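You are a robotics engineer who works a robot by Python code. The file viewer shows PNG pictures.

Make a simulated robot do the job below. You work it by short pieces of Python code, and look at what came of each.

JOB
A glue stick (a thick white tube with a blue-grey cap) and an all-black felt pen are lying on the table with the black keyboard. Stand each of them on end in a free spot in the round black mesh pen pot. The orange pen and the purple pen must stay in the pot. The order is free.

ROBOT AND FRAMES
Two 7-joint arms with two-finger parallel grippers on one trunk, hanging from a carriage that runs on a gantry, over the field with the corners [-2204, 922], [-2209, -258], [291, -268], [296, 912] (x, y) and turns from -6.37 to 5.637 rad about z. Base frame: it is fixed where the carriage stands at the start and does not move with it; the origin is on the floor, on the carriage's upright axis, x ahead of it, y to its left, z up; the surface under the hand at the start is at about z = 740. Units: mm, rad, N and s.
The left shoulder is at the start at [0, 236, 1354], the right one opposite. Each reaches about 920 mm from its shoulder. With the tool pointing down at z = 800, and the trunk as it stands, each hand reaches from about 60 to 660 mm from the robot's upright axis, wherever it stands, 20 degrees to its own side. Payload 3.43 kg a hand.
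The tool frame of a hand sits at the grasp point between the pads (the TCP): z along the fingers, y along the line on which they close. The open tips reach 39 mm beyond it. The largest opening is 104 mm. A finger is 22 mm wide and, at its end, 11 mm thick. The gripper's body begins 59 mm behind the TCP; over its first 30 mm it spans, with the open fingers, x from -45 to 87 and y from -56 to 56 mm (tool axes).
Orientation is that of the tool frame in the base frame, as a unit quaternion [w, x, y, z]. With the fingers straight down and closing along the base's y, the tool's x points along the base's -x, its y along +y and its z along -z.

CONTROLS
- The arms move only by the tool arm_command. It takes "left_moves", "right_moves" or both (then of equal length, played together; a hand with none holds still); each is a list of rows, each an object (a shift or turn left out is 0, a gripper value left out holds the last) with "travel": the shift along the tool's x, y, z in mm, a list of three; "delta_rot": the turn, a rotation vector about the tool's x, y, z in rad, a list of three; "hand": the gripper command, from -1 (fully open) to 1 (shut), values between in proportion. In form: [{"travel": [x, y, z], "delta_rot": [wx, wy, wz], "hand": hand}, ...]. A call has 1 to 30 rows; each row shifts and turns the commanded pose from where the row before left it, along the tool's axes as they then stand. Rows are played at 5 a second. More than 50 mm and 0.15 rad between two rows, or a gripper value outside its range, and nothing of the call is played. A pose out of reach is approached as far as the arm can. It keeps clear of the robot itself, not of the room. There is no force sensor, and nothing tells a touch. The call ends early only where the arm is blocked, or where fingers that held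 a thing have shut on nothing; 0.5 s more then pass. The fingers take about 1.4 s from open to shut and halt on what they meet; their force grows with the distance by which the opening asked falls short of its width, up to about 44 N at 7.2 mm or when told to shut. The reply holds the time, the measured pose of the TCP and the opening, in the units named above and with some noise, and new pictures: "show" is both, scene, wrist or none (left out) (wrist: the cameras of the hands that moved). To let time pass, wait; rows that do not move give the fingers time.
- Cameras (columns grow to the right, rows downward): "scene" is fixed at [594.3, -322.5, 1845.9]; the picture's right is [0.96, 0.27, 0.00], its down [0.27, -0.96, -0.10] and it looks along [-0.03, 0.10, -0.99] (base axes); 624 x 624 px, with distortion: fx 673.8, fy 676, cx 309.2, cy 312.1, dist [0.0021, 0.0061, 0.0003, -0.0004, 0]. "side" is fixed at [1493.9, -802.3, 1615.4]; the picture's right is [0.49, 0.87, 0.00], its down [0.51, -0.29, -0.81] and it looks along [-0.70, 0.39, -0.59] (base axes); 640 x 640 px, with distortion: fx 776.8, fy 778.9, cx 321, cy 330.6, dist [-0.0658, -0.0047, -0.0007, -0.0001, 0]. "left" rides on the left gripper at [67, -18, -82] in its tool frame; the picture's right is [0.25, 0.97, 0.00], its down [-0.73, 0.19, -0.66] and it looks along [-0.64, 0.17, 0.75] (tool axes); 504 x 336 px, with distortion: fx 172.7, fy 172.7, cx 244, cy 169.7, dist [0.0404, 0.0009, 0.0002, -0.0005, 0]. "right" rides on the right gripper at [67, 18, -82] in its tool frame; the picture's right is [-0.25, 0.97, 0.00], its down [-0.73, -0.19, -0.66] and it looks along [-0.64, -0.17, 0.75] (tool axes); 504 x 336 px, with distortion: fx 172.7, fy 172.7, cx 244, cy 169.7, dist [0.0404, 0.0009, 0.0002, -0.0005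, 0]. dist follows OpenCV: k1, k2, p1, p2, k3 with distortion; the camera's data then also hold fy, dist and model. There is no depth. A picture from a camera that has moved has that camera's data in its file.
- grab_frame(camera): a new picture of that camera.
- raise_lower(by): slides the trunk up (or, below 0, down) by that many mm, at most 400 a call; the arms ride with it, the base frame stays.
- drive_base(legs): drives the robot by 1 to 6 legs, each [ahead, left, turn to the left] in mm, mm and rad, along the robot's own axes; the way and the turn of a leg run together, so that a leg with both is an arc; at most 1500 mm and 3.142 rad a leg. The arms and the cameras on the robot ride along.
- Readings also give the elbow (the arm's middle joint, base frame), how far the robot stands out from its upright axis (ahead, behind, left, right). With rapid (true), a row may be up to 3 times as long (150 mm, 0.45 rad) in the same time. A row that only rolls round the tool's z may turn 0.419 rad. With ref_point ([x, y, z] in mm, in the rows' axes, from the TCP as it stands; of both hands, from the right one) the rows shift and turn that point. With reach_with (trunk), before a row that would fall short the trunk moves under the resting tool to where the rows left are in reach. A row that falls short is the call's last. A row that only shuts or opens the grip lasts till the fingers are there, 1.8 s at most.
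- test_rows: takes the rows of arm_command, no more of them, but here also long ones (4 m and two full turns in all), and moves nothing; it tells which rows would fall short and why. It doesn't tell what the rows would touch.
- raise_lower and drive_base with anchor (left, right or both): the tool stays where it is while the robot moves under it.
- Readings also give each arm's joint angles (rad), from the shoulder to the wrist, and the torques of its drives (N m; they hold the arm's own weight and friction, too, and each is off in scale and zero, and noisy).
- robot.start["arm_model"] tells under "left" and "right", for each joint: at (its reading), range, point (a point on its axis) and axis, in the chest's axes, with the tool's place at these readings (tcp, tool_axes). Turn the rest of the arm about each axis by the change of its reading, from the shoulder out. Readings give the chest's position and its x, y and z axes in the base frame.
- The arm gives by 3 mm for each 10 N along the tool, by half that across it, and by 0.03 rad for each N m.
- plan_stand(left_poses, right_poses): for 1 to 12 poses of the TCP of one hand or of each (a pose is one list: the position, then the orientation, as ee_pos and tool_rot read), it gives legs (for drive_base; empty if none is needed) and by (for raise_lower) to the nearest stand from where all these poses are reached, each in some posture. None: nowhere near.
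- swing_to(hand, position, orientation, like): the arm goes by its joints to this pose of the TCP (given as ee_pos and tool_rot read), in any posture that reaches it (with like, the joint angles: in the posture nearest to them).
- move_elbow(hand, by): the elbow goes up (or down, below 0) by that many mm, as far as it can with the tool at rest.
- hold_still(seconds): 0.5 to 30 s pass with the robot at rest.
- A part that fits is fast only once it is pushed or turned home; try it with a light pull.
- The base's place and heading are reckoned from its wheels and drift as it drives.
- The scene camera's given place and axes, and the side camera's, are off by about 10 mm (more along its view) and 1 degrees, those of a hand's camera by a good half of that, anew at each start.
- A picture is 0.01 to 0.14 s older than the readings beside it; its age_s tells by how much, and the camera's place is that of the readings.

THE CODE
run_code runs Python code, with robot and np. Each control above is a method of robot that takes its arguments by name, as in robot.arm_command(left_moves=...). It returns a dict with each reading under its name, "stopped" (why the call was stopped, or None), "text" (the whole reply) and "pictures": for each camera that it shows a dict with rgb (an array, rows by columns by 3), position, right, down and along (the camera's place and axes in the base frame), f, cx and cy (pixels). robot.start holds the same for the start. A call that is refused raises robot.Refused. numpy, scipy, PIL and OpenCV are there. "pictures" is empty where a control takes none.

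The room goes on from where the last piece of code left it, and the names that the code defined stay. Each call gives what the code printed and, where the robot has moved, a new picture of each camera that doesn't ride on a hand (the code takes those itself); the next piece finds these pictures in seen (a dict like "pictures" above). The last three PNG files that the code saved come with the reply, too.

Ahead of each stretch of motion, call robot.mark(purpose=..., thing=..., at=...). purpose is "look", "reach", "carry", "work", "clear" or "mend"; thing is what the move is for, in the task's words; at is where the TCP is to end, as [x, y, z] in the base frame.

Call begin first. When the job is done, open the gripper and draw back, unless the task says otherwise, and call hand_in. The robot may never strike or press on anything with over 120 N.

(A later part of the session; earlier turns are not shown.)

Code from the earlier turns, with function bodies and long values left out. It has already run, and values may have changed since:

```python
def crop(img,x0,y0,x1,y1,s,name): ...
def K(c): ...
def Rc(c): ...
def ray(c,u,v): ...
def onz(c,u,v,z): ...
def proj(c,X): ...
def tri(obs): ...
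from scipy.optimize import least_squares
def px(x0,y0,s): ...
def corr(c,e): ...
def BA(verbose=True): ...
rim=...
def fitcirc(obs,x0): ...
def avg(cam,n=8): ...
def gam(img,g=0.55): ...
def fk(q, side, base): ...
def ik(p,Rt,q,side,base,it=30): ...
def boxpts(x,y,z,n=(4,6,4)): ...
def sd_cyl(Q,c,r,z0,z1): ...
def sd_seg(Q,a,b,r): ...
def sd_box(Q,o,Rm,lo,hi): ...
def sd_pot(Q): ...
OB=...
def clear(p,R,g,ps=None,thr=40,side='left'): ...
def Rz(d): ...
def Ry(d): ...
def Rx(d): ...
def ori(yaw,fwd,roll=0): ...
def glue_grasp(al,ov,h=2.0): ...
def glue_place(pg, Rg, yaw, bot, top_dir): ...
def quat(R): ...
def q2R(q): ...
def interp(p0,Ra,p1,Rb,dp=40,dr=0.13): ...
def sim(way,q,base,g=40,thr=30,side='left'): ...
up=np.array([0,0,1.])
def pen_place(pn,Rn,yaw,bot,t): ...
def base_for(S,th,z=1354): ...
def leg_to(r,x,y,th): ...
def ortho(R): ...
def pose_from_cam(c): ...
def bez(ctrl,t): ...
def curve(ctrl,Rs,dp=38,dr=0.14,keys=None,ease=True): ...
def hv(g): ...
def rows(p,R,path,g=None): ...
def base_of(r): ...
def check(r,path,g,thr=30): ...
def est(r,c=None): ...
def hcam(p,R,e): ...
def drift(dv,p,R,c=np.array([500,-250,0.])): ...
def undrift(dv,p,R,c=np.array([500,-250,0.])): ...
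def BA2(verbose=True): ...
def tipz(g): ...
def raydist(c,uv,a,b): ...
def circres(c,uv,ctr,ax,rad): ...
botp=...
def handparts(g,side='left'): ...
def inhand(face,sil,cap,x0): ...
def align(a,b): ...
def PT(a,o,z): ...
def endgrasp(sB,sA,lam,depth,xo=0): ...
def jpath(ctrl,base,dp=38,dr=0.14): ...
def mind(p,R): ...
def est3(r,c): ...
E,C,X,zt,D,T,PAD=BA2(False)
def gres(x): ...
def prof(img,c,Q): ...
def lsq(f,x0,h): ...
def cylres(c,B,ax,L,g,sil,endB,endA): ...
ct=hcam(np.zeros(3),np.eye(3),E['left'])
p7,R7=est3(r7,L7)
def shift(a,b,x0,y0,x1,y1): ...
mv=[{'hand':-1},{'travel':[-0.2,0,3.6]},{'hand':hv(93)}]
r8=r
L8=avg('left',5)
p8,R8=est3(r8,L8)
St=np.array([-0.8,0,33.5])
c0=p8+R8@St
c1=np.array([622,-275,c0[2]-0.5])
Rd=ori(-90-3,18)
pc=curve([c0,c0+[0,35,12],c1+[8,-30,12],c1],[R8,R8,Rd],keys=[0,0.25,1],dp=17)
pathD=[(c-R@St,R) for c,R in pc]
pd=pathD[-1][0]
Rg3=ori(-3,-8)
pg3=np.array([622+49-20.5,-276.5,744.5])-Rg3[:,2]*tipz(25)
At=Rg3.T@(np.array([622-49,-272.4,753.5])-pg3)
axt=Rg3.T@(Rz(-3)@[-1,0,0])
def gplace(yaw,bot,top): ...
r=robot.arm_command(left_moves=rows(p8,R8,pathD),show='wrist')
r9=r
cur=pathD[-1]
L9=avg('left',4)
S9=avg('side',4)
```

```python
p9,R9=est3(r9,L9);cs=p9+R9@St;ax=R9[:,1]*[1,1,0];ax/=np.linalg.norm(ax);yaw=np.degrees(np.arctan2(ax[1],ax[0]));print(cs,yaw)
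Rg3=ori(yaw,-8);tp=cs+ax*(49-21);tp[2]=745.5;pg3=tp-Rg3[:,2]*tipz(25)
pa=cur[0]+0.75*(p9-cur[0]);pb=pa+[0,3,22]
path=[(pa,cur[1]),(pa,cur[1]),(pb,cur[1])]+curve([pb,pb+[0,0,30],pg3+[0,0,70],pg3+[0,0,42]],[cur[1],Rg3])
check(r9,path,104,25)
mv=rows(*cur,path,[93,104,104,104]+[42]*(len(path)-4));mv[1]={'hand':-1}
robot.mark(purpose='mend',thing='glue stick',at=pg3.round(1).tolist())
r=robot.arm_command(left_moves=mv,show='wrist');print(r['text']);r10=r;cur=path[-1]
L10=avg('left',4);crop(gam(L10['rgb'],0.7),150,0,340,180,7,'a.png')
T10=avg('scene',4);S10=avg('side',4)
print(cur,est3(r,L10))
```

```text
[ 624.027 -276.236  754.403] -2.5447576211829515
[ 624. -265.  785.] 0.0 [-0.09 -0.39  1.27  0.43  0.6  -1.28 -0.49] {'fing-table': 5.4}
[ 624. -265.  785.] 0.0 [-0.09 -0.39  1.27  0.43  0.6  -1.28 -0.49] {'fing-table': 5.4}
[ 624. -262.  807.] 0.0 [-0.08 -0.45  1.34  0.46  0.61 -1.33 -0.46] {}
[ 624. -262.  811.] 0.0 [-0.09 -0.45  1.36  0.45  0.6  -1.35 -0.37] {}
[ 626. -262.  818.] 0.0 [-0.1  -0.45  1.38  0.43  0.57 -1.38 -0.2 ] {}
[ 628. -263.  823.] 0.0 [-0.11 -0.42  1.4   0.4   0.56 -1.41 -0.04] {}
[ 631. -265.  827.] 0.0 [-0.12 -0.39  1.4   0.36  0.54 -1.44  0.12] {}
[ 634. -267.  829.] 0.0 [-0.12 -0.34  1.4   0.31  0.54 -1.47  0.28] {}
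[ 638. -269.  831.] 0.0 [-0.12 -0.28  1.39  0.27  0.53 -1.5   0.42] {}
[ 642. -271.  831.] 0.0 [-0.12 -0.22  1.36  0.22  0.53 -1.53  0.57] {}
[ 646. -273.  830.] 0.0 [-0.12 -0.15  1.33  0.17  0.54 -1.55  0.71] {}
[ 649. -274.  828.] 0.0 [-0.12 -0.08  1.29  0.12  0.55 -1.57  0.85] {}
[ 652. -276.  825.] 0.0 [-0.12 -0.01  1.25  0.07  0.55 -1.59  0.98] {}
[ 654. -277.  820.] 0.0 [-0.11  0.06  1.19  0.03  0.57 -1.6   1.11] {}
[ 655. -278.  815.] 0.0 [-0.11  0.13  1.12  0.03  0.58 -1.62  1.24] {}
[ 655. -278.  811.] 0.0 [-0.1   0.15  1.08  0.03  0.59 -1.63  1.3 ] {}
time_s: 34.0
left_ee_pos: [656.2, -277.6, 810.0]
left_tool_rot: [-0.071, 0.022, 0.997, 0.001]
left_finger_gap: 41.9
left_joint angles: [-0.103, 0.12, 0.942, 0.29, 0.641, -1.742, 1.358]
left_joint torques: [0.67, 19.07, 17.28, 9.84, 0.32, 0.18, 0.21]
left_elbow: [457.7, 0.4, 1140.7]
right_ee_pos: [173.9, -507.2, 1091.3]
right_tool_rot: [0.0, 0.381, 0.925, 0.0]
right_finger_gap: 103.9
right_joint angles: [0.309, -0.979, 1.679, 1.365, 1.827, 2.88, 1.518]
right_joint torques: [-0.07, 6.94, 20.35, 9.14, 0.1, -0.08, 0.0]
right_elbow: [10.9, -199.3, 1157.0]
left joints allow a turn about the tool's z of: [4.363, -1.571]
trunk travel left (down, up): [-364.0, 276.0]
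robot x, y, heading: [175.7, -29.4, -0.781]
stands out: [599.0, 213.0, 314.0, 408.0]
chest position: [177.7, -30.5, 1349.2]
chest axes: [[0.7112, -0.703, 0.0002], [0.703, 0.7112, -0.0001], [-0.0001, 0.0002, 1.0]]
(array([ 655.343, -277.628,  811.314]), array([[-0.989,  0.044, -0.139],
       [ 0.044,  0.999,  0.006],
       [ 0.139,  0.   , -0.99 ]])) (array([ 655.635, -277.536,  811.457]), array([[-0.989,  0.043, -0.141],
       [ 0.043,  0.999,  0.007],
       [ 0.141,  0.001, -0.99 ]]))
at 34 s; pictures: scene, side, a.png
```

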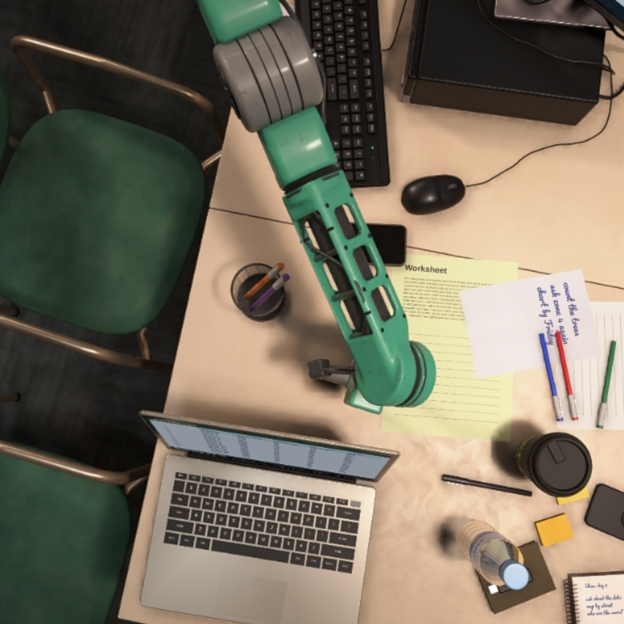

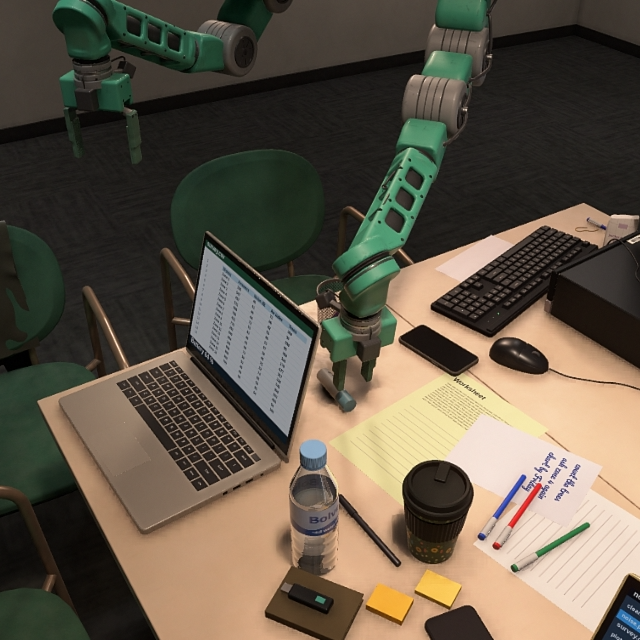

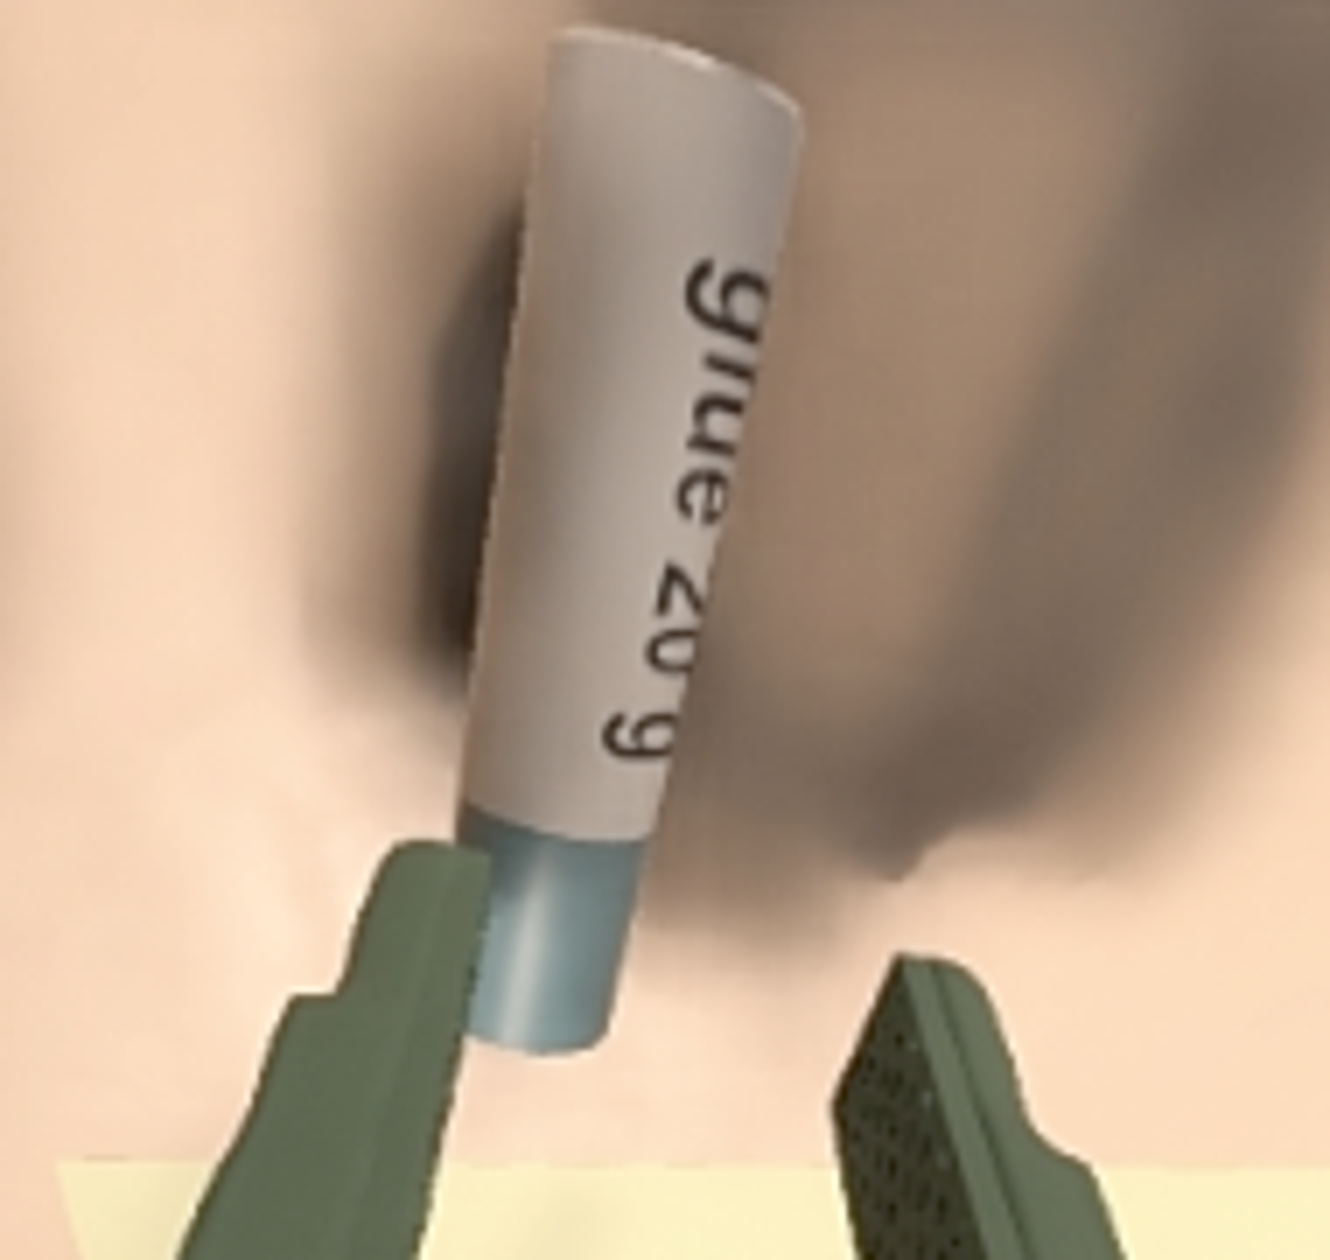

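```python
Lb=avg('left',4);print(shift(L10['rgb'],Lb['rgb'],200,20,280,130))
HG=px(150,0,7);p10,R10=est3(r10,L10);c10=hcam(p10,R10,E['left'])
def f(x):
    ax=np.array([np.cos(x[3]),np.sin(x[3]),0])
    return cylres(c10,x[:3],ax,x[4],x[5],[HG(*p) for p in[(546,70),(515,320),(484,580),(460,790),(799,150),(752,390),(700,630),(660,800),(612,1000)]],[HG(*p) for p in[(600,28),(700,52),(780,90)]],[HG(*p) for p in[(490,1046),(545,1055),(590,1045)]])+[(x[4]-98.5)*1,(x[5]-12.4)*2,(x[2]-754)*0.7]
s=lsq(f,[575,-283,754,-0.05,98,12.3],[.1,.1,.1,.001,.1,.1]);print(s.x,s.fun.round(1));gf=s.x
```

```text
[ 0.01 -0.  ]
[ 575.465 -291.639  752.75    -0.018   97.553   12.327] [ 0.2  0.2  0.1 -0.3 -0.2  0.3  0.5  0.2 -0.2  0.2 -0.   0.2  0.3  0.3
  0.6 -0.9 -0.1 -0.9]
at 34 s; pictures: none, as the robot has not moved
```

```python
ax=np.array([np.cos(gf[3]),np.sin(gf[3]),0]);Rg3=ori(np.degrees(gf[3]),-8)
tp=gf[:3]+ax*(97.8-22);tp[2]=744.0;pg3=tp-Rg3[:,2]*tipz(25)
cur=((p10+cur[0])/2,ortho(R10+cur[1]))
path=curve([cur[0],pg3+[0,0,36],pg3+[0,0,30],pg3+[0,0,1.8]],[cur[1],Rg3],dp=16)
mv=rows(*cur,path+[(pg3,Rg3)],[42]+[37]*(len(path)-1)+[19])+[{'hand':hv(19)},{}]
robot.mark(purpose='reach',thing='glue stick',at=pg3.round(1).tolist())
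r=robot.arm_command(left_moves=mv,show='wrist');print(r['text']);r11=r
L11=avg('left',3);print(pg3,est3(r,L11))
cur=(pg3,Rg3);path=[(pg3+[0,0,6],Rg3),(pg3+[0,0,15],Rg3)]
robot.mark(purpose='carry',thing='glue stick',at=[472,-214,852])
r=robot.arm_command(left_moves=rows(*cur,path),show='wrist');print(r['text']);r12=r;cur=path[-1]
L12=avg('left',4)
crop(np.hstack([gam(L11['rgb'],0.7)[0:210,180:330],gam(L12['rgb'],0.7)[0:210,180:330]]),0,0,300,210,5,'a.png')
S12=avg('side',4);crop(gam(S12['rgb'],0.6),300,330,400,430,8,'b.png')
print(shift(L11['rgb'],L12['rgb'],220,20,300,120))
```

```text
time_s: 35.5
left_ee_pos: [654.1, -293.2, 768.8]
left_tool_rot: [-0.072, 0.009, 0.997, -0.002]
left_finger_gap: 24.6
left_joint angles: [-0.119, 0.302, 0.658, 0.298, 0.595, -1.607, 1.326]
left_joint torques: [0.65, 20.23, 16.17, 9.47, 0.16, 0.29, 0.18]
left_elbow: [470.8, -21.6, 1133.1]
right_ee_pos: [173.9, -506.7, 1091.0]
right_tool_rot: [0.0, 0.381, 0.925, 0.0]
right_finger_gap: 103.9
right_joint angles: [0.309, -0.979, 1.679, 1.365, 1.829, 2.88, 1.518]
right_joint torques: [0.45, 6.65, 19.67, 9.46, 0.09, -0.16, 0.0]
right_elbow: [14.3, -198.0, 1158.0]
left joints allow a turn about the tool's z of: [4.363, -1.745]
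trunk travel left (down, up): [-364.0, 276.0]
robot x, y, heading: [175.7, -29.4, -0.781]
stands out: [607.0, 214.0, 315.0, 408.0]
chest position: [177.7, -30.2, 1349.2]
chest axes: [[0.7112, -0.7029, -0.0001], [0.7029, 0.7112, 0.0001], [0.0, -0.0001, 1.0]]
[ 654.599 -293.061  767.814] (array([ 654.632, -292.911,  768.819]), array([[-0.99 ,  0.019, -0.143],
       [ 0.019,  1.   , -0.003],
       [ 0.143, -0.005, -0.99 ]]))
time_s: 36.4
left_ee_pos: [654.2, -291.9, 783.1]
left_tool_rot: [-0.071, 0.009, 0.997, -0.003]
left_finger_gap: 24.6
left_joint angles: [-0.119, 0.257, 0.726, 0.312, 0.613, -1.655, 1.351]
left_joint torques: [0.32, 19.9, 17.71, 10.32, 0.24, 0.12, 0.24]
left_elbow: [461.9, -18.0, 1136.3]
right_ee_pos: [173.8, -507.0, 1091.2]
right_tool_rot: [0.0, 0.381, 0.925, 0.0]
right_finger_gap: 103.9
right_joint angles: [0.309, -0.979, 1.681, 1.363, 1.827, 2.88, 1.518]
right_joint torques: [-0.55, 7.09, 19.79, 9.45, 0.12, -0.22, 0.03]
right_elbow: [14.3, -198.0, 1158.0]
left joints allow a turn about the tool's z of: [4.363, -1.571]
trunk travel left (down, up): [-364.0, 276.0]
robot x, y, heading: [175.7, -29.4, -0.781]
stands out: [608.0, 214.0, 315.0, 408.0]
chest position: [177.7, -30.4, 1349.1]
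chest axes: [[0.7112, -0.703, 0.0001], [0.703, 0.7112, 0.0], [0.0, 0.0001, 1.0]]
[ 0.01 -0.08]
at 36 s; pictures: scene, side, a.png, b.png
```

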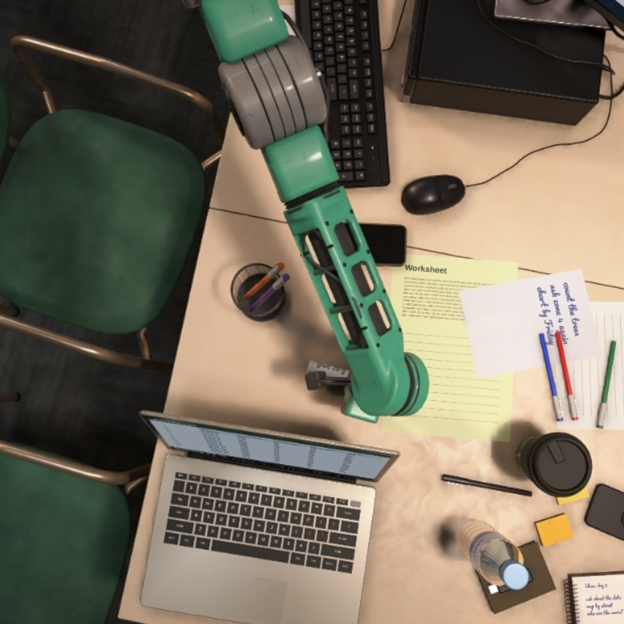

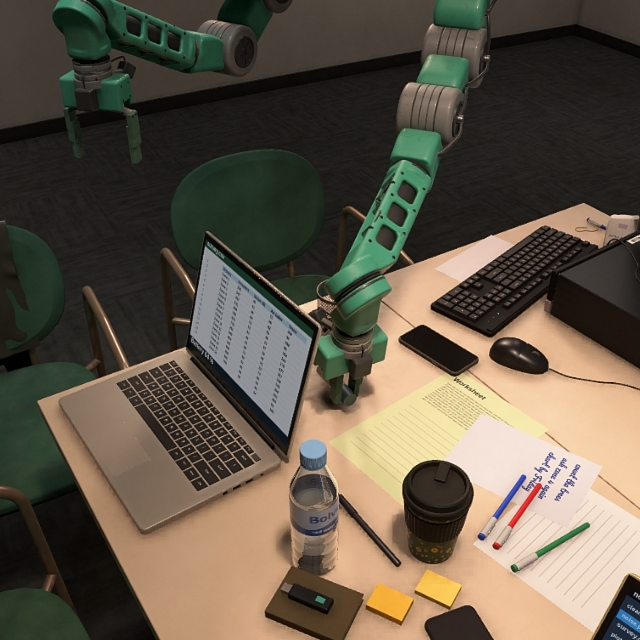

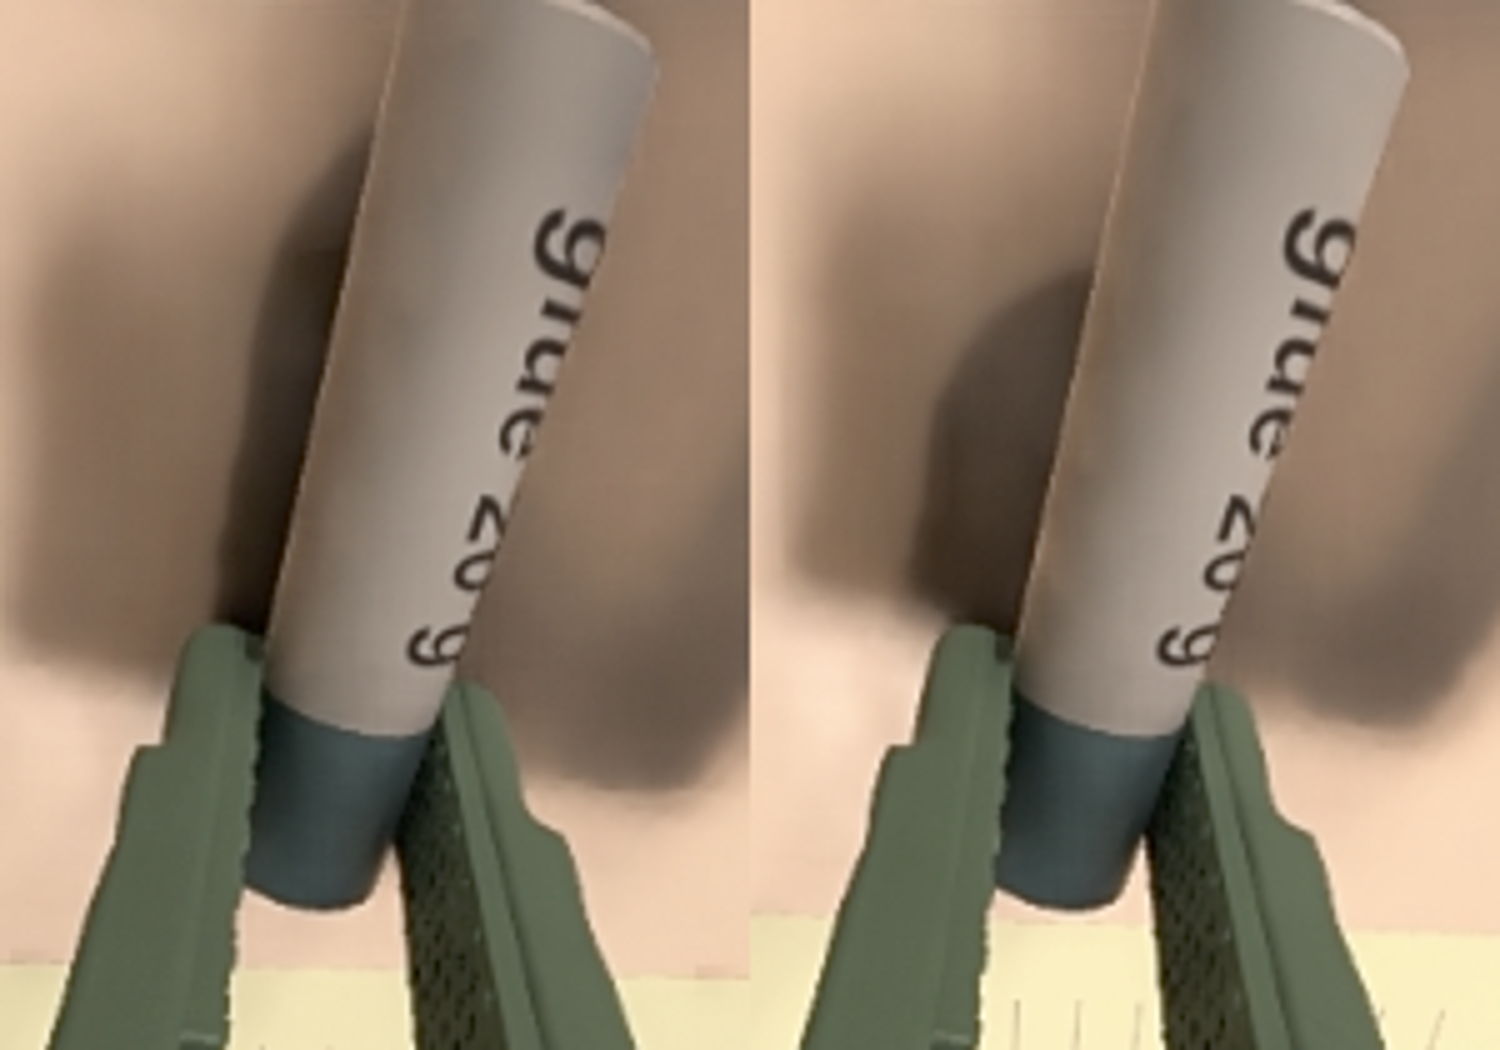

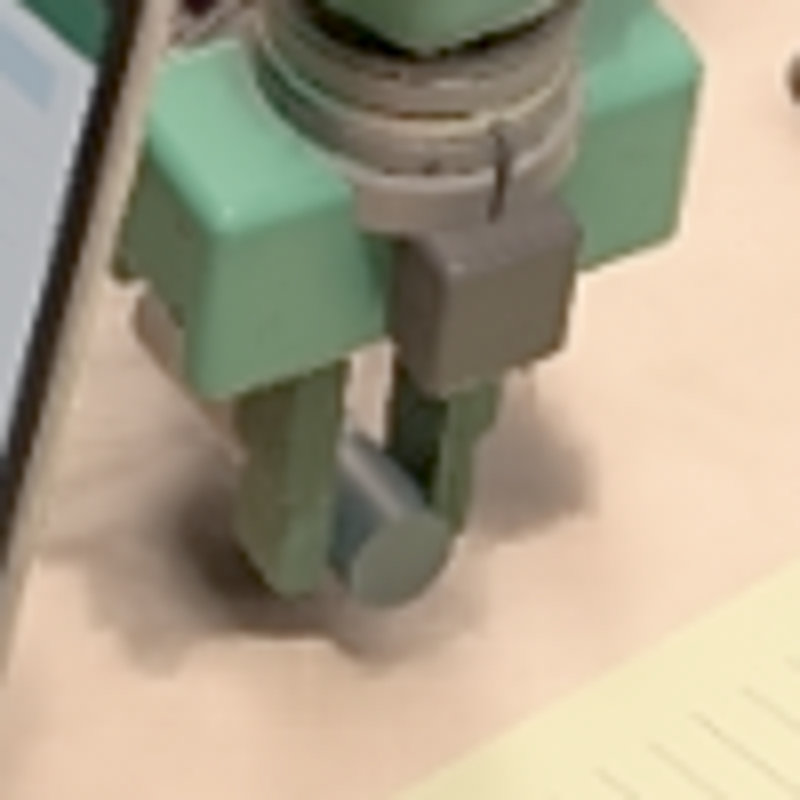

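```python
HH=px(180-150,0,5)
def f(x):
    ax=-np.array([np.cos(x[3]),0,np.sin(x[3])])
    return cylres(ct,x[:3],ax,x[4],x[5],[HH(*p) for p in[(1146,30),(1087,320),(1022,620),(1402,100),(1300,400),(1200,690),(1125,880)]],[HH(*p) for p in[(1340,2),(1395,38)]],[HH(*p) for p in[(1020,899),(1070,912),(1105,907)]])+[(x[4]-98)*1,(x[5]-12.45)*3]
s=lsq(f,[75,0,26,0.14,98,12.4],[.1,.1,.1,.001,.1,.1]);print(s.x,s.fun.round(1))
p11,R11=est3(r11,L11);print(R11.T@(gf[:3]-p11))
At=np.array([s.x[0],0,s.x[2]]);axt=np.array([np.cos(s.x[3]),0,np.sin(s.x[3])]);gL=98;gr=12.5;Bt=At-gL*axt
print(fitcirc(rim,[470,-200,835,40])[0],fitcirc(botp,[470,-200,740,40])[0],D)
for k in('purpleB','purple','orangeB','orange'):print(k,X[k])
```

```text
[76.015  0.075 28.606  0.155 97.846 12.571] [ 0.5  0.1 -0.1  0.   0.4  0.7 -0.5 -0.2  0.3  0.3 -0.  -0.1 -0.2  0.4]
[76.066 -0.132 27.223]
[ 472.193 -199.87   838.77    39.731] [ 470.526 -198.653  742.04    40.382] [array([0., 0., 0.]), array([-0.62 ,  0.668, -0.002])]
purpleB [ 459.219 -222.662  748.715]
purple [ 512.671 -175.14   871.379]
orangeB [ 447.02  -205.528  748.549]
orange [ 500.934 -160.477  871.477]
at 36 s; pictures: none, as the robot has not moved
```

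```python
At=np.array([76,0,28.0]);axt=np.array([np.cos(0.148),0,np.sin(0.148)]);Bt=At-gL*axt
pot=np.array([471.6,-199.5]);rimz=840
d=(X['purple']-X['purpleB'])[:2];d/=np.linalg.norm(d);al_=np.r_[d,0];n_=np.array([d[1],-d[0],0])
for k in('purpleB','purple','orangeB','orange'): print(k,(X[k][:2]-pot)@al_[:2],(X[k][:2]-pot)@n_[:2])
def gplace(yaw,bot,top):
    R=Rz(yaw)@Ry(-90)@ori(0,-8);R=align(R@axt,-up)@R;R=align(up,top-bot)@R
    return bot-R@At,R
FQ=handparts(30)['fing'][0]
for zb in (770,774,778):
    best=[]
    for yaw in range(-50,25,10):
      for ba in (-4,0,4):
        for ta in (4,0,-4,-8,-12):
          for to in (18,21,24):
            b=PT(ba,23.7,zb);t=PT(ta,to,zb+98)
            p,R=gplace(yaw,b,t);Q=FQ@R.T+p
            cf=[OB[o](Q).min() for o in('pot','purple','orange')]
            S=np.linspace(b,t,25);cs=OB['purple'](S).min()+0.6-gr
            if cs>-2.6 and OB['pot'](S).min()>gr+1: best.append([round(float(min(cf)),1),round(float(cs),1),yaw,ba,ta,to,np.round(cf,1).tolist()])
    print(zb);[print('  ',b) for b in sorted(best)[-6:]]
```

```text
purpleB -24.64284726850146 9.0835018936653
purple 46.8800953669218 9.083501893665304
orangeB -22.375000377752254 -11.827260158488635
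orange 47.85101453005902 -9.67343932185917
770
   [-1.3, -2.5, -40, -4, -4, 21, [-1.3, 0.7, 1.9]]
   [-1.3, -2.0, -30, 0, -4, 24, [-1.3, 1.5, 5.6]]
   [-1.3, -2.0, -30, 0, 0, 24, [-1.3, -1.2, 3.1]]
   [-1.2, -2.4, -50, -4, -8, 21, [-1.2, 0.4, 0.9]]
   [-1.2, -2.4, 10, -4, -8, 21, [-1.2, 8.0, 13.8]]
   [-1.0, -2.5, 20, -4, -4, 21, [-1.0, 9.2, 12.0]]
774
   [-0.2, -2.4, 20, -4, 0, 21, [-0.2, 8.7, 11.4]]
   [-0.2, -2.4, 20, -4, 4, 21, [-0.2, 6.4, 9.5]]
   [-0.2, -2.0, -40, -4, 0, 24, [-0.2, 0.4, 1.7]]
   [-0.1, -2.4, -20, -4, 0, 21, [-0.1, 0.2, 7.0]]
   [-0.1, -2.4, 10, -4, 4, 21, [-0.1, 2.8, 10.2]]
   [0.0, -2.4, -30, -4, 0, 21, [0.0, 0.5, 4.2]]
778
   [4.0, -2.5, 0, -4, -4, 18, [4.0, 6.0, 13.9]]
   [4.0, -2.5, 10, -4, -4, 18, [4.0, 9.9, 13.1]]
   [4.0, -2.5, 20, -4, -8, 18, [4.0, 15.8, 16.2]]
   [4.0, -2.5, 20, -4, 0, 18, [4.0, 11.1, 11.6]]
   [4.1, -2.5, 20, -4, -4, 18, [4.1, 13.4, 13.8]]
   [4.2, -2.5, 10, -4, 0, 18, [4.2, 7.6, 11.1]]
at 36 s; pictures: none, as the robot has not moved
```

```python
b=PT(-3,21.5,853);pa,Ra=gplace(-10,b,b+up);pa_r,Ra_r=undrift(D[1],pa,Ra)
p12,R12=est3(r12,L12);cur=((p12+cur[0])/2,ortho(R12+cur[1]))
A0=cur[0]+cur[1]@At;A1=pa_r+Ra_r@At
pathA=curve([A0,A0+[0,0,85],A1+[25,-20,35],A1],[cur[1],cur[1],Ra_r],keys=[0,0.06,1],dp=26,dr=0.125)
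path=[(a-R@At,R) for a,R in pathA]
check(r12,path,25,45)
print([round(float(OB['pot'](np.linspace(p+R@At,p+R@Bt,20)).min()-gr),1) for p,R in path])
mv=rows(*cur,path+[(pa_r-[0,0,78],Ra_r)]);print(max(np.linalg.norm(m['travel']) for m in mv[:-1]),robot.test_rows(left_moves=mv)['text'])
```

```text
[ 654. -292.  796.] 0.0 [-0.12  0.22  0.78  0.32  0.63 -1.7   1.38] {'fing-table': 31.0, 'box-laptop': 42.1, 'wrist-laptop': 35.4, 'fore-laptop': 32.4}
[ 649. -291.  821.] 0.0 [-0.16  0.04  0.95  0.43  0.56 -1.72  1.43] {'box-laptop': 37.9}
[ 642. -288.  845.] 0.1 [-0.2  -0.12  1.07  0.54  0.47 -1.72  1.48] {'box-laptop': 36.5}
[ 632. -284.  866.] 0.0 [-0.26 -0.27  1.16  0.66  0.36 -1.71  1.52] {'box-laptop': 41.6}
[ 621. -279.  885.] 0.0 [-0.31 -0.4   1.23  0.77  0.25 -1.69  1.57] {}
[ 607. -273.  901.] 0.0 [-0.38 -0.52  1.27  0.87  0.13 -1.67  1.62] {}
[ 592. -267.  916.] 0.0 [-0.45 -0.63  1.29  0.97  0.   -1.65  1.68] {}
[ 576. -260.  927.] 0.0 [-0.53 -0.72  1.3   1.05 -0.13 -1.64  1.76] {}
[ 559. -253.  936.] 0.0 [-0.61 -0.79  1.29  1.11 -0.26 -1.64  1.85] {}
[ 542. -245.  942.] 0.0 [-0.7  -0.84  1.27  1.14 -0.38 -1.67  1.96] {}
[ 525. -238.  945.] 0.0 [-0.79 -0.86  1.25  1.15 -0.49 -1.71  2.07] {}
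[ 508. -231.  946.] 0.0 [-0.87 -0.87  1.21  1.14 -0.59 -1.77  2.18] {}
[ 491. -224.  943.] 0.0 [-0.95 -0.85  1.17  1.1  -0.67 -1.85  2.3 ] {}
[ 475. -218.  937.] 0.0 [-1.02 -0.81  1.13  1.05 -0.73 -1.93  2.42] {}
[ 468. -215.  932.] 0.0 [-1.05 -0.78  1.1   1.01 -0.75 -1.98  2.48] {}
[84.1, 81.1, 76.1, 69.4, 61.3, 52.3, 43.4, 35.1, 27.6, 21.2, 16.0, 12.4, 9.6, 7.9, 7.7]
25.41679295269173 every row is in reach
at 36 s; pictures: scene, side
```

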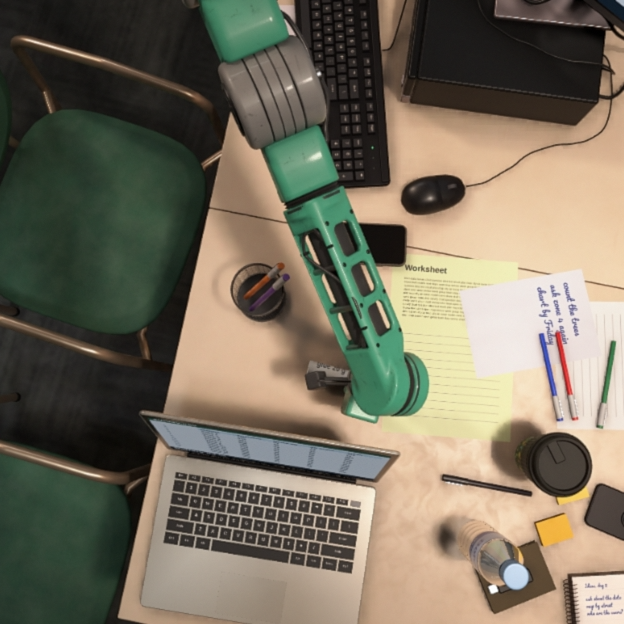

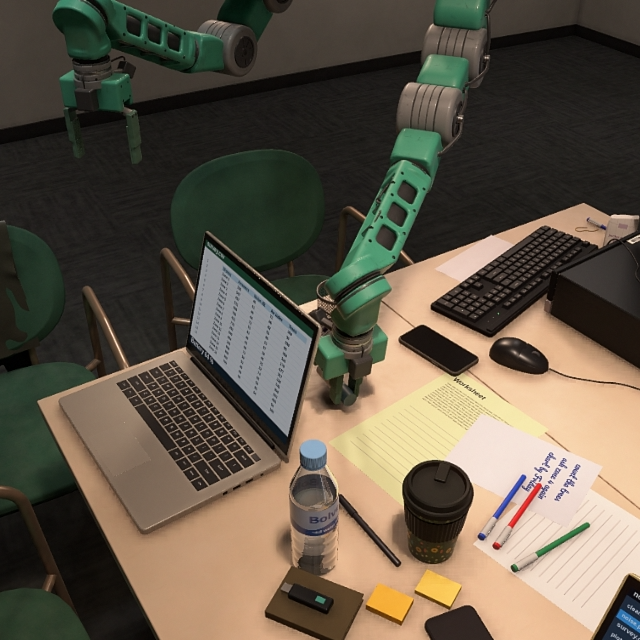

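```python
robot.mark(purpose='carry',thing='glue stick',at=(pa_r-[0,0,77]).round(1).tolist())
r=robot.arm_command(left_moves=rows(*cur,path),show='wrist');print(r['text']);r13=r;cur=path[-1]
L13=avg('left',5);crop(gam(L13['rgb'],0.7),120,0,420,210,5,'a.png')
S13=avg('side',6);crop(gam(S13['rgb'],0.7),280,210,400,360,8,'b.png')
T13=avg('scene',6);crop(gam(T13['rgb'],0.7),210,240,320,340,10,'c.png')
print(cur,est3(r,L13),shift(L12['rgb'],L13['rgb'],250,30,300,130))
```

```text
time_s: 39.9
left_ee_pos: [468.4, -218.2, 932.2]
left_tool_rot: [0.651, 0.065, 0.754, -0.056]
left_finger_gap: 24.6
left_joint angles: [-1.052, -0.768, 1.063, 1.04, -0.752, -1.983, 2.468]
left_joint torques: [0.6, 6.37, 13.69, 10.28, -1.24, -0.72, 0.19]
left_elbow: [350.3, 166.3, 1088.7]
right_ee_pos: [173.8, -506.9, 1091.1]
right_tool_rot: [0.0, 0.381, 0.925, 0.0]
right_finger_gap: 103.9
right_joint angles: [0.309, -0.979, 1.679, 1.365, 1.827, 2.88, 1.518]
right_joint torques: [0.88, 7.13, 19.52, 9.57, 0.15, -0.19, -0.01]
right_elbow: [14.3, -198.0, 1158.0]
left joints allow a turn about the tool's z of: [5.585, -0.524]
trunk travel left (down, up): [-364.0, 276.0]
robot x, y, heading: [175.7, -29.4, -0.781]
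stands out: [382.0, 214.0, 423.0, 408.0]
chest position: [177.6, -30.3, 1349.2]
chest axes: [[0.7112, -0.703, 0.0], [0.703, 0.7112, 0.0], [0.0, 0.0, 1.0]]
(array([ 467.965, -215.425,  932.298]), array([[-0.145,  0.172,  0.974],
       [ 0.025,  0.985, -0.17 ],
       [-0.989,  0.   , -0.147]])) (array([ 468.223, -216.896,  932.709]), array([[-0.146,  0.171,  0.974],
       [ 0.026,  0.985, -0.169],
       [-0.989,  0.001, -0.148]])) [ 0.14 -0.08]
at 40 s; pictures: scene, side, a.png, b.png, c.png
```

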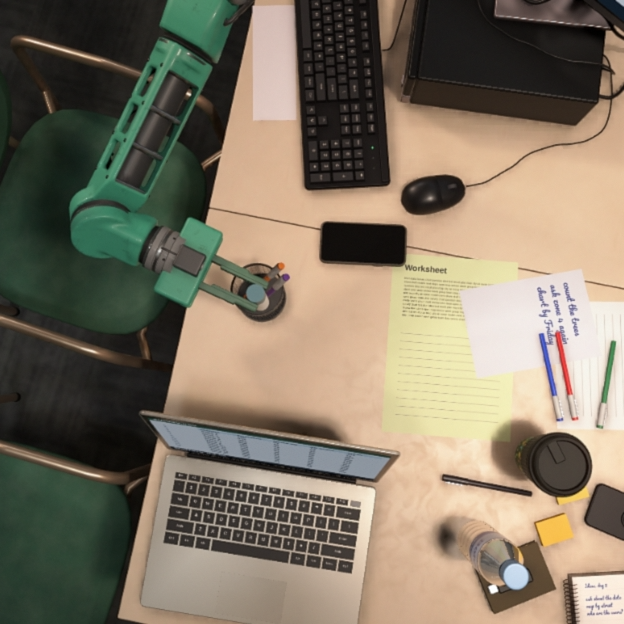

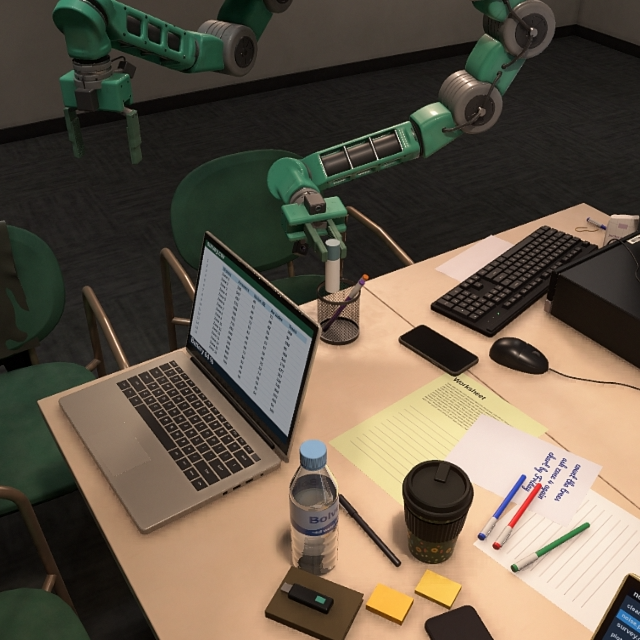

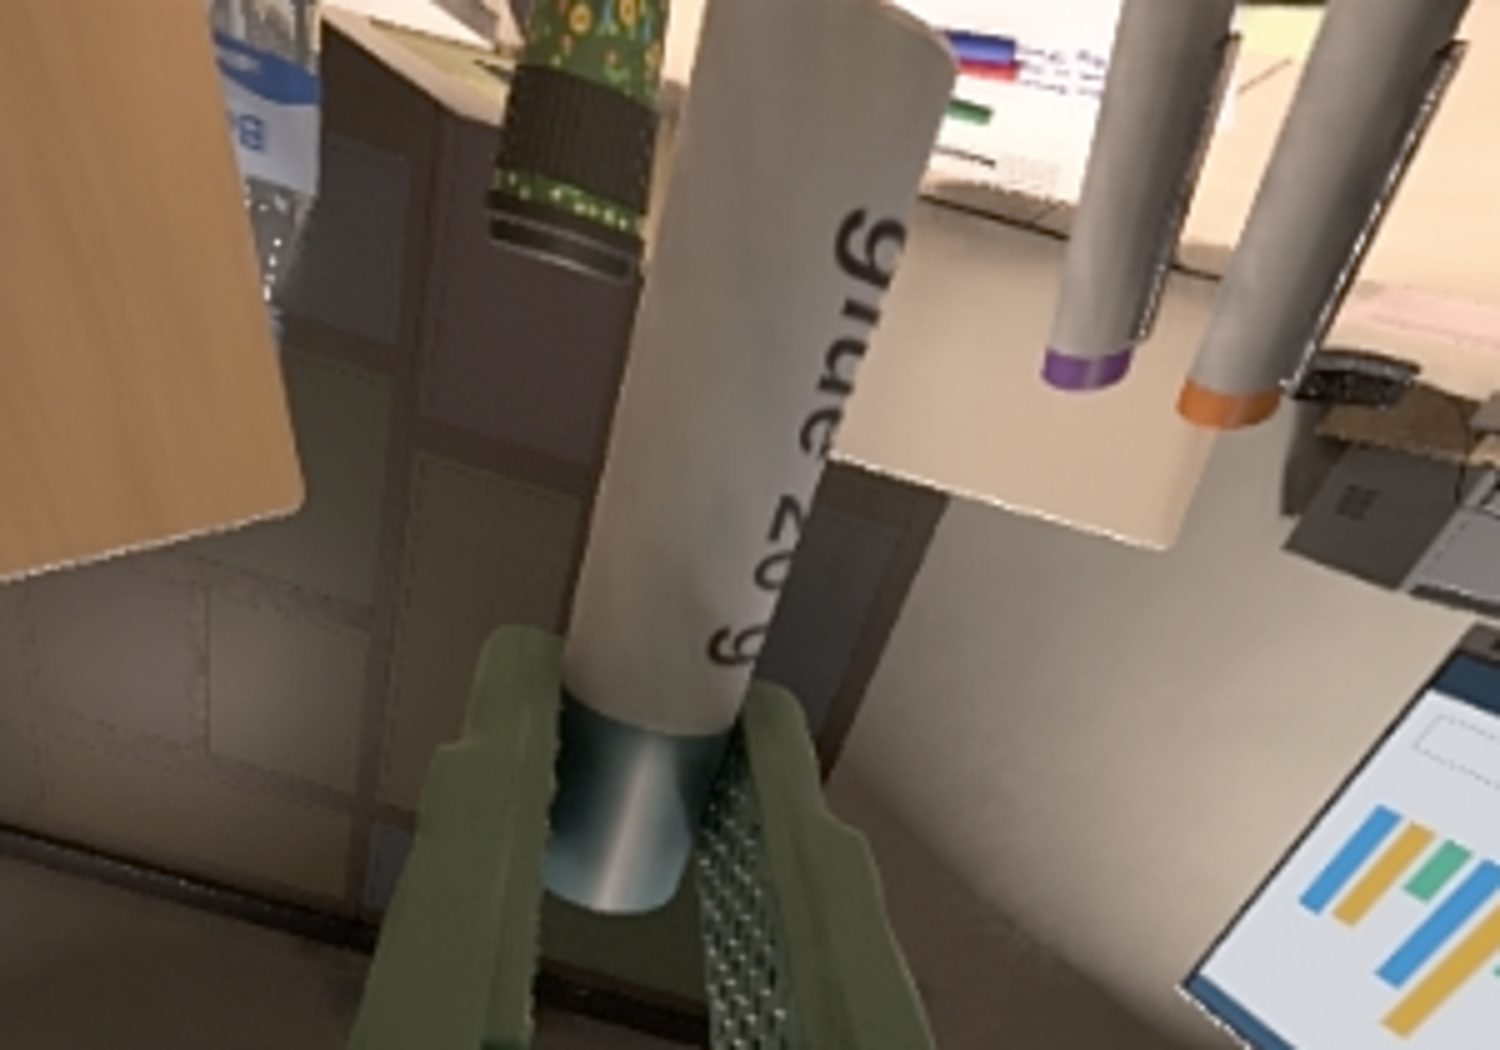

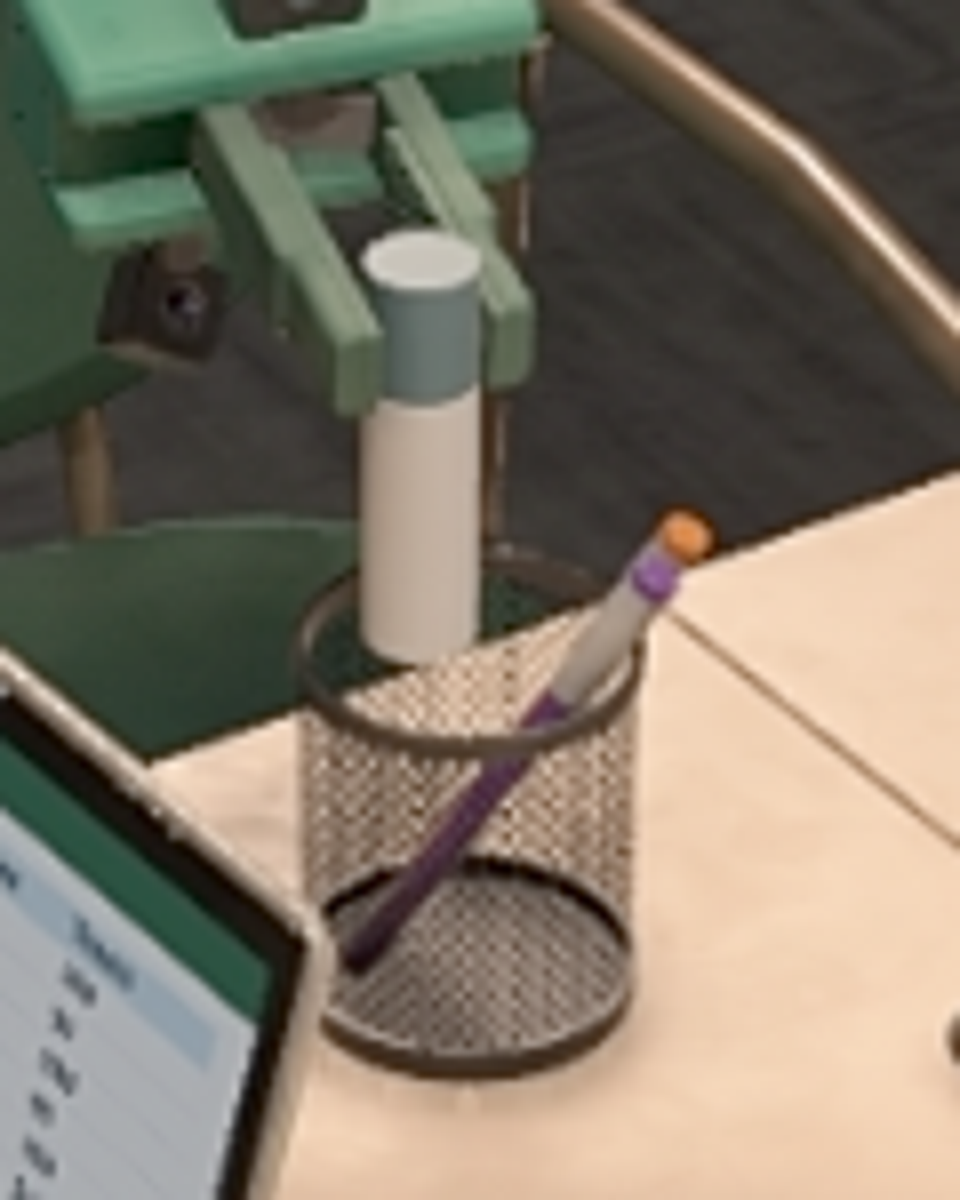

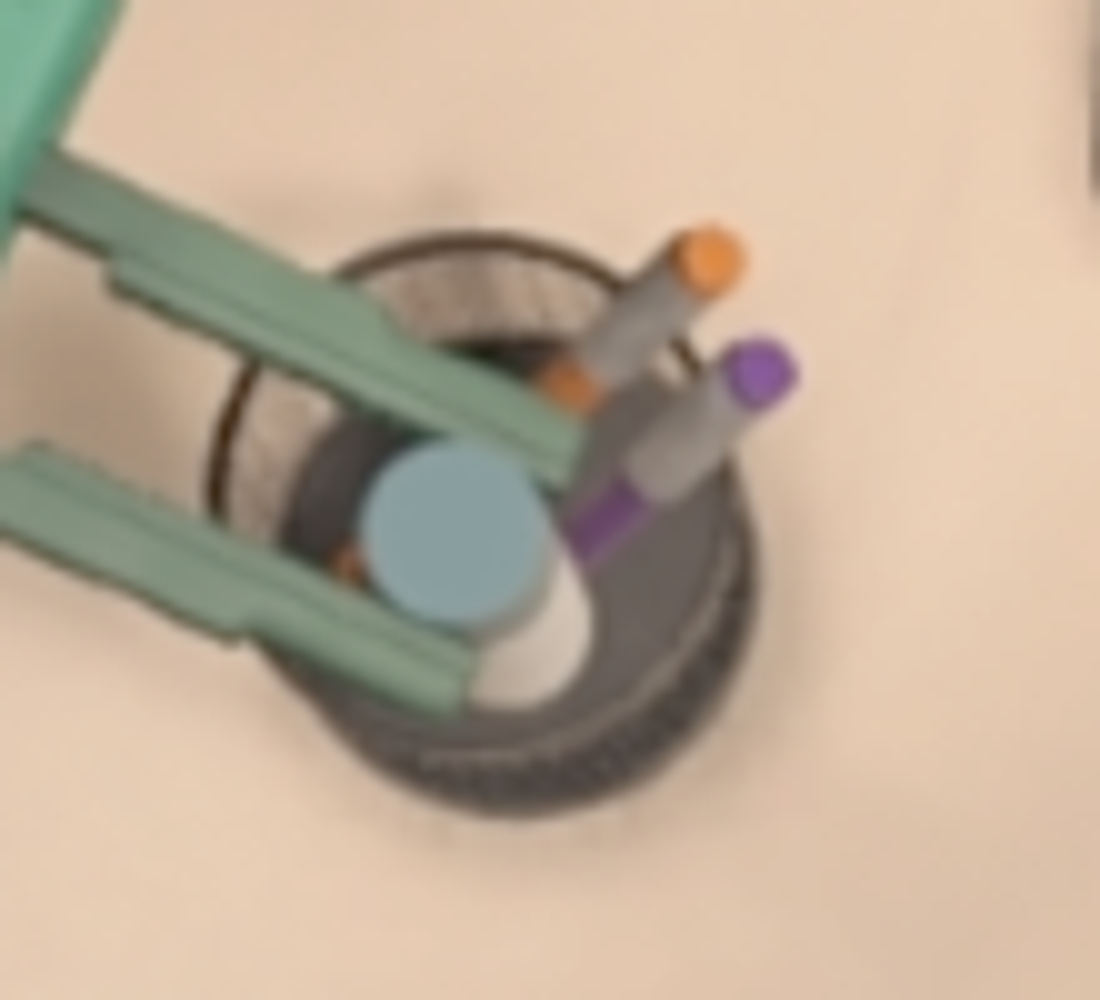

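```python
SH=px(210,240,10);DH=px(280,210,8)
def loc(Q): return np.round([(Q[:2]-pot)@al_[:2],(Q[:2]-pot)@n_[:2],Q[2]],1)
tp_,e=tri([(C['scene'],*SH(453,532)),(C['side'],*DH(422,260))]);print('top',tp_,e,loc(tp_))
Qb=np.array([onz(C['scene'],*SH(*p),tp_[2]-98) for p in[(594,625),(575,680),(520,710),(480,703)]]+[onz(C['side'],*DH(*p),tp_[2]-98) for p in[(420,663),(380,654),(460,654)]])
cb=least_squares(lambda x:np.linalg.norm(Qb[:,:2]-x,axis=1)-12.4,[484,-219]);print('bot',loc(np.r_[cb.x,tp_[2]-98]),cb.fun)
rim2={'scene':[SH(*p) for p in[(475,238),(380,256),(590,272),(218,450),(245,372),(480,755),(570,738),(660,672),(722,565)]],'side':[DH(*p) for p in[(298,652),(470,748),(380,733),(560,733),(641,655),(520,560),(340,585),(590,585)]]}
fc=fitcirc(rim2,[470,-200,835,40]);print(fc,loc(fc[0][:3]))
p13,R13=est3(r13,L13);pw,Rw=drift(D[1],p13,R13);print(loc(pw+Rw@At),loc(pw+Rw@Bt))
```

```text
top [ 483.779 -218.965  950.297] [0.2, 0.2] [ -3.8  22.6 950.3]
bot [ -4.5  21.6 852.3] [ 1.358  1.633  1.168  0.271 -2.204 -1.132 -1.445]
(array([ 471.12 , -199.627,  836.409,   39.714]), array([ 0.387,  0.282, -0.57 , -0.118,  0.215, -0.016,  0.43 , -0.055,
        0.169, -0.746,  0.281, -0.236, -0.008, -0.08 ,  0.057,  0.402,
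       -0.394])) [ -0.4  -0.2 836.4]
[ -3.8  22.7 853.4] [ -3.8  22.8 951.4]
at 40 s; pictures: none, as the robot has not moved
```

```python
cur=(p13*0.75+cur[0]*0.25,ortho(R13+cur[1]))
way=[(-3.3,22.6,843),(-2.5,22.8,828),(-2,23.7,813),(-2,24,800),(-2,24,791),(-2,24,783),(-2,24,777)]
path=[]
for i,w in enumerate(way):
    b=PT(*w);k=(i+1)/len(way);path.append(undrift(D[1],*gplace(-10,b,b+98*up+k*(-2.5*al_-1.5*n_))))
print(clear(*drift(D[1],*path[-1]),30))
r=robot.arm_command(left_moves=rows(*cur,path),show='wrist');print(r['text']);r14=r;cur=path[-1]
L14=avg('left',5);crop(gam(L14['rgb'],0.7),0,0,504,336,3,'a.png')
S14=avg('side',6);crop(gam(S14['rgb'],0.7),280,230,400,380,8,'b.png')
T14=avg('scene',6);crop(gam(T14['rgb'],0.7),210,240,320,340,10,'c.png')
print(cur,est3(r,L14))
```

```text
{'fing-pot': 2.0, 'fing-orange': 15.8, 'fing-purple': 3.7, 'box-pot': 21.2, 'cam-table': 33.8}
time_s: 41.7
left_ee_pos: [468.1, -218.8, 854.7]
left_tool_rot: [0.661, 0.067, 0.746, -0.053]
left_finger_gap: 24.0
left_joint angles: [-1.056, -0.559, 0.88, 0.826, -0.78, -1.962, 2.635]
left_joint torques: [0.08, 7.31, 13.56, 9.36, -1.11, -0.7, 0.07]
left_elbow: [344.4, 136.0, 1073.1]
right_ee_pos: [173.7, -507.1, 1091.3]
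right_tool_rot: [0.0, 0.381, 0.925, 0.0]
right_finger_gap: 103.9
right_joint angles: [0.309, -0.979, 1.679, 1.365, 1.827, 2.88, 1.518]
right_joint torques: [0.1, 6.54, 19.72, 9.2, 0.12, -0.06, 0.01]
right_elbow: [8.7, -197.5, 1159.3]
left joints allow a turn about the tool's z of: [5.76, -0.349]
trunk travel left (down, up): [-364.0, 276.0]
robot x, y, heading: [175.7, -29.4, -0.781]
stands out: [382.0, 214.0, 398.0, 408.0]
chest position: [177.5, -30.5, 1349.1]
chest axes: [[0.7112, -0.703, 0.0], [0.703, 0.7112, -0.0002], [0.0001, 0.0002, 1.0]]
(array([ 468.066, -217.064,  855.804]), array([[-0.116,  0.172,  0.978],
       [ 0.031,  0.985, -0.169],
       [-0.993,  0.01 , -0.12 ]])) (array([ 467.165, -217.76 ,  855.491]), array([[-0.118,  0.17 ,  0.978],
       [ 0.03 ,  0.985, -0.168],
       [-0.993,  0.009, -0.122]]))
at 42 s; pictures: scene, side, a.png, b.png, c.png
```

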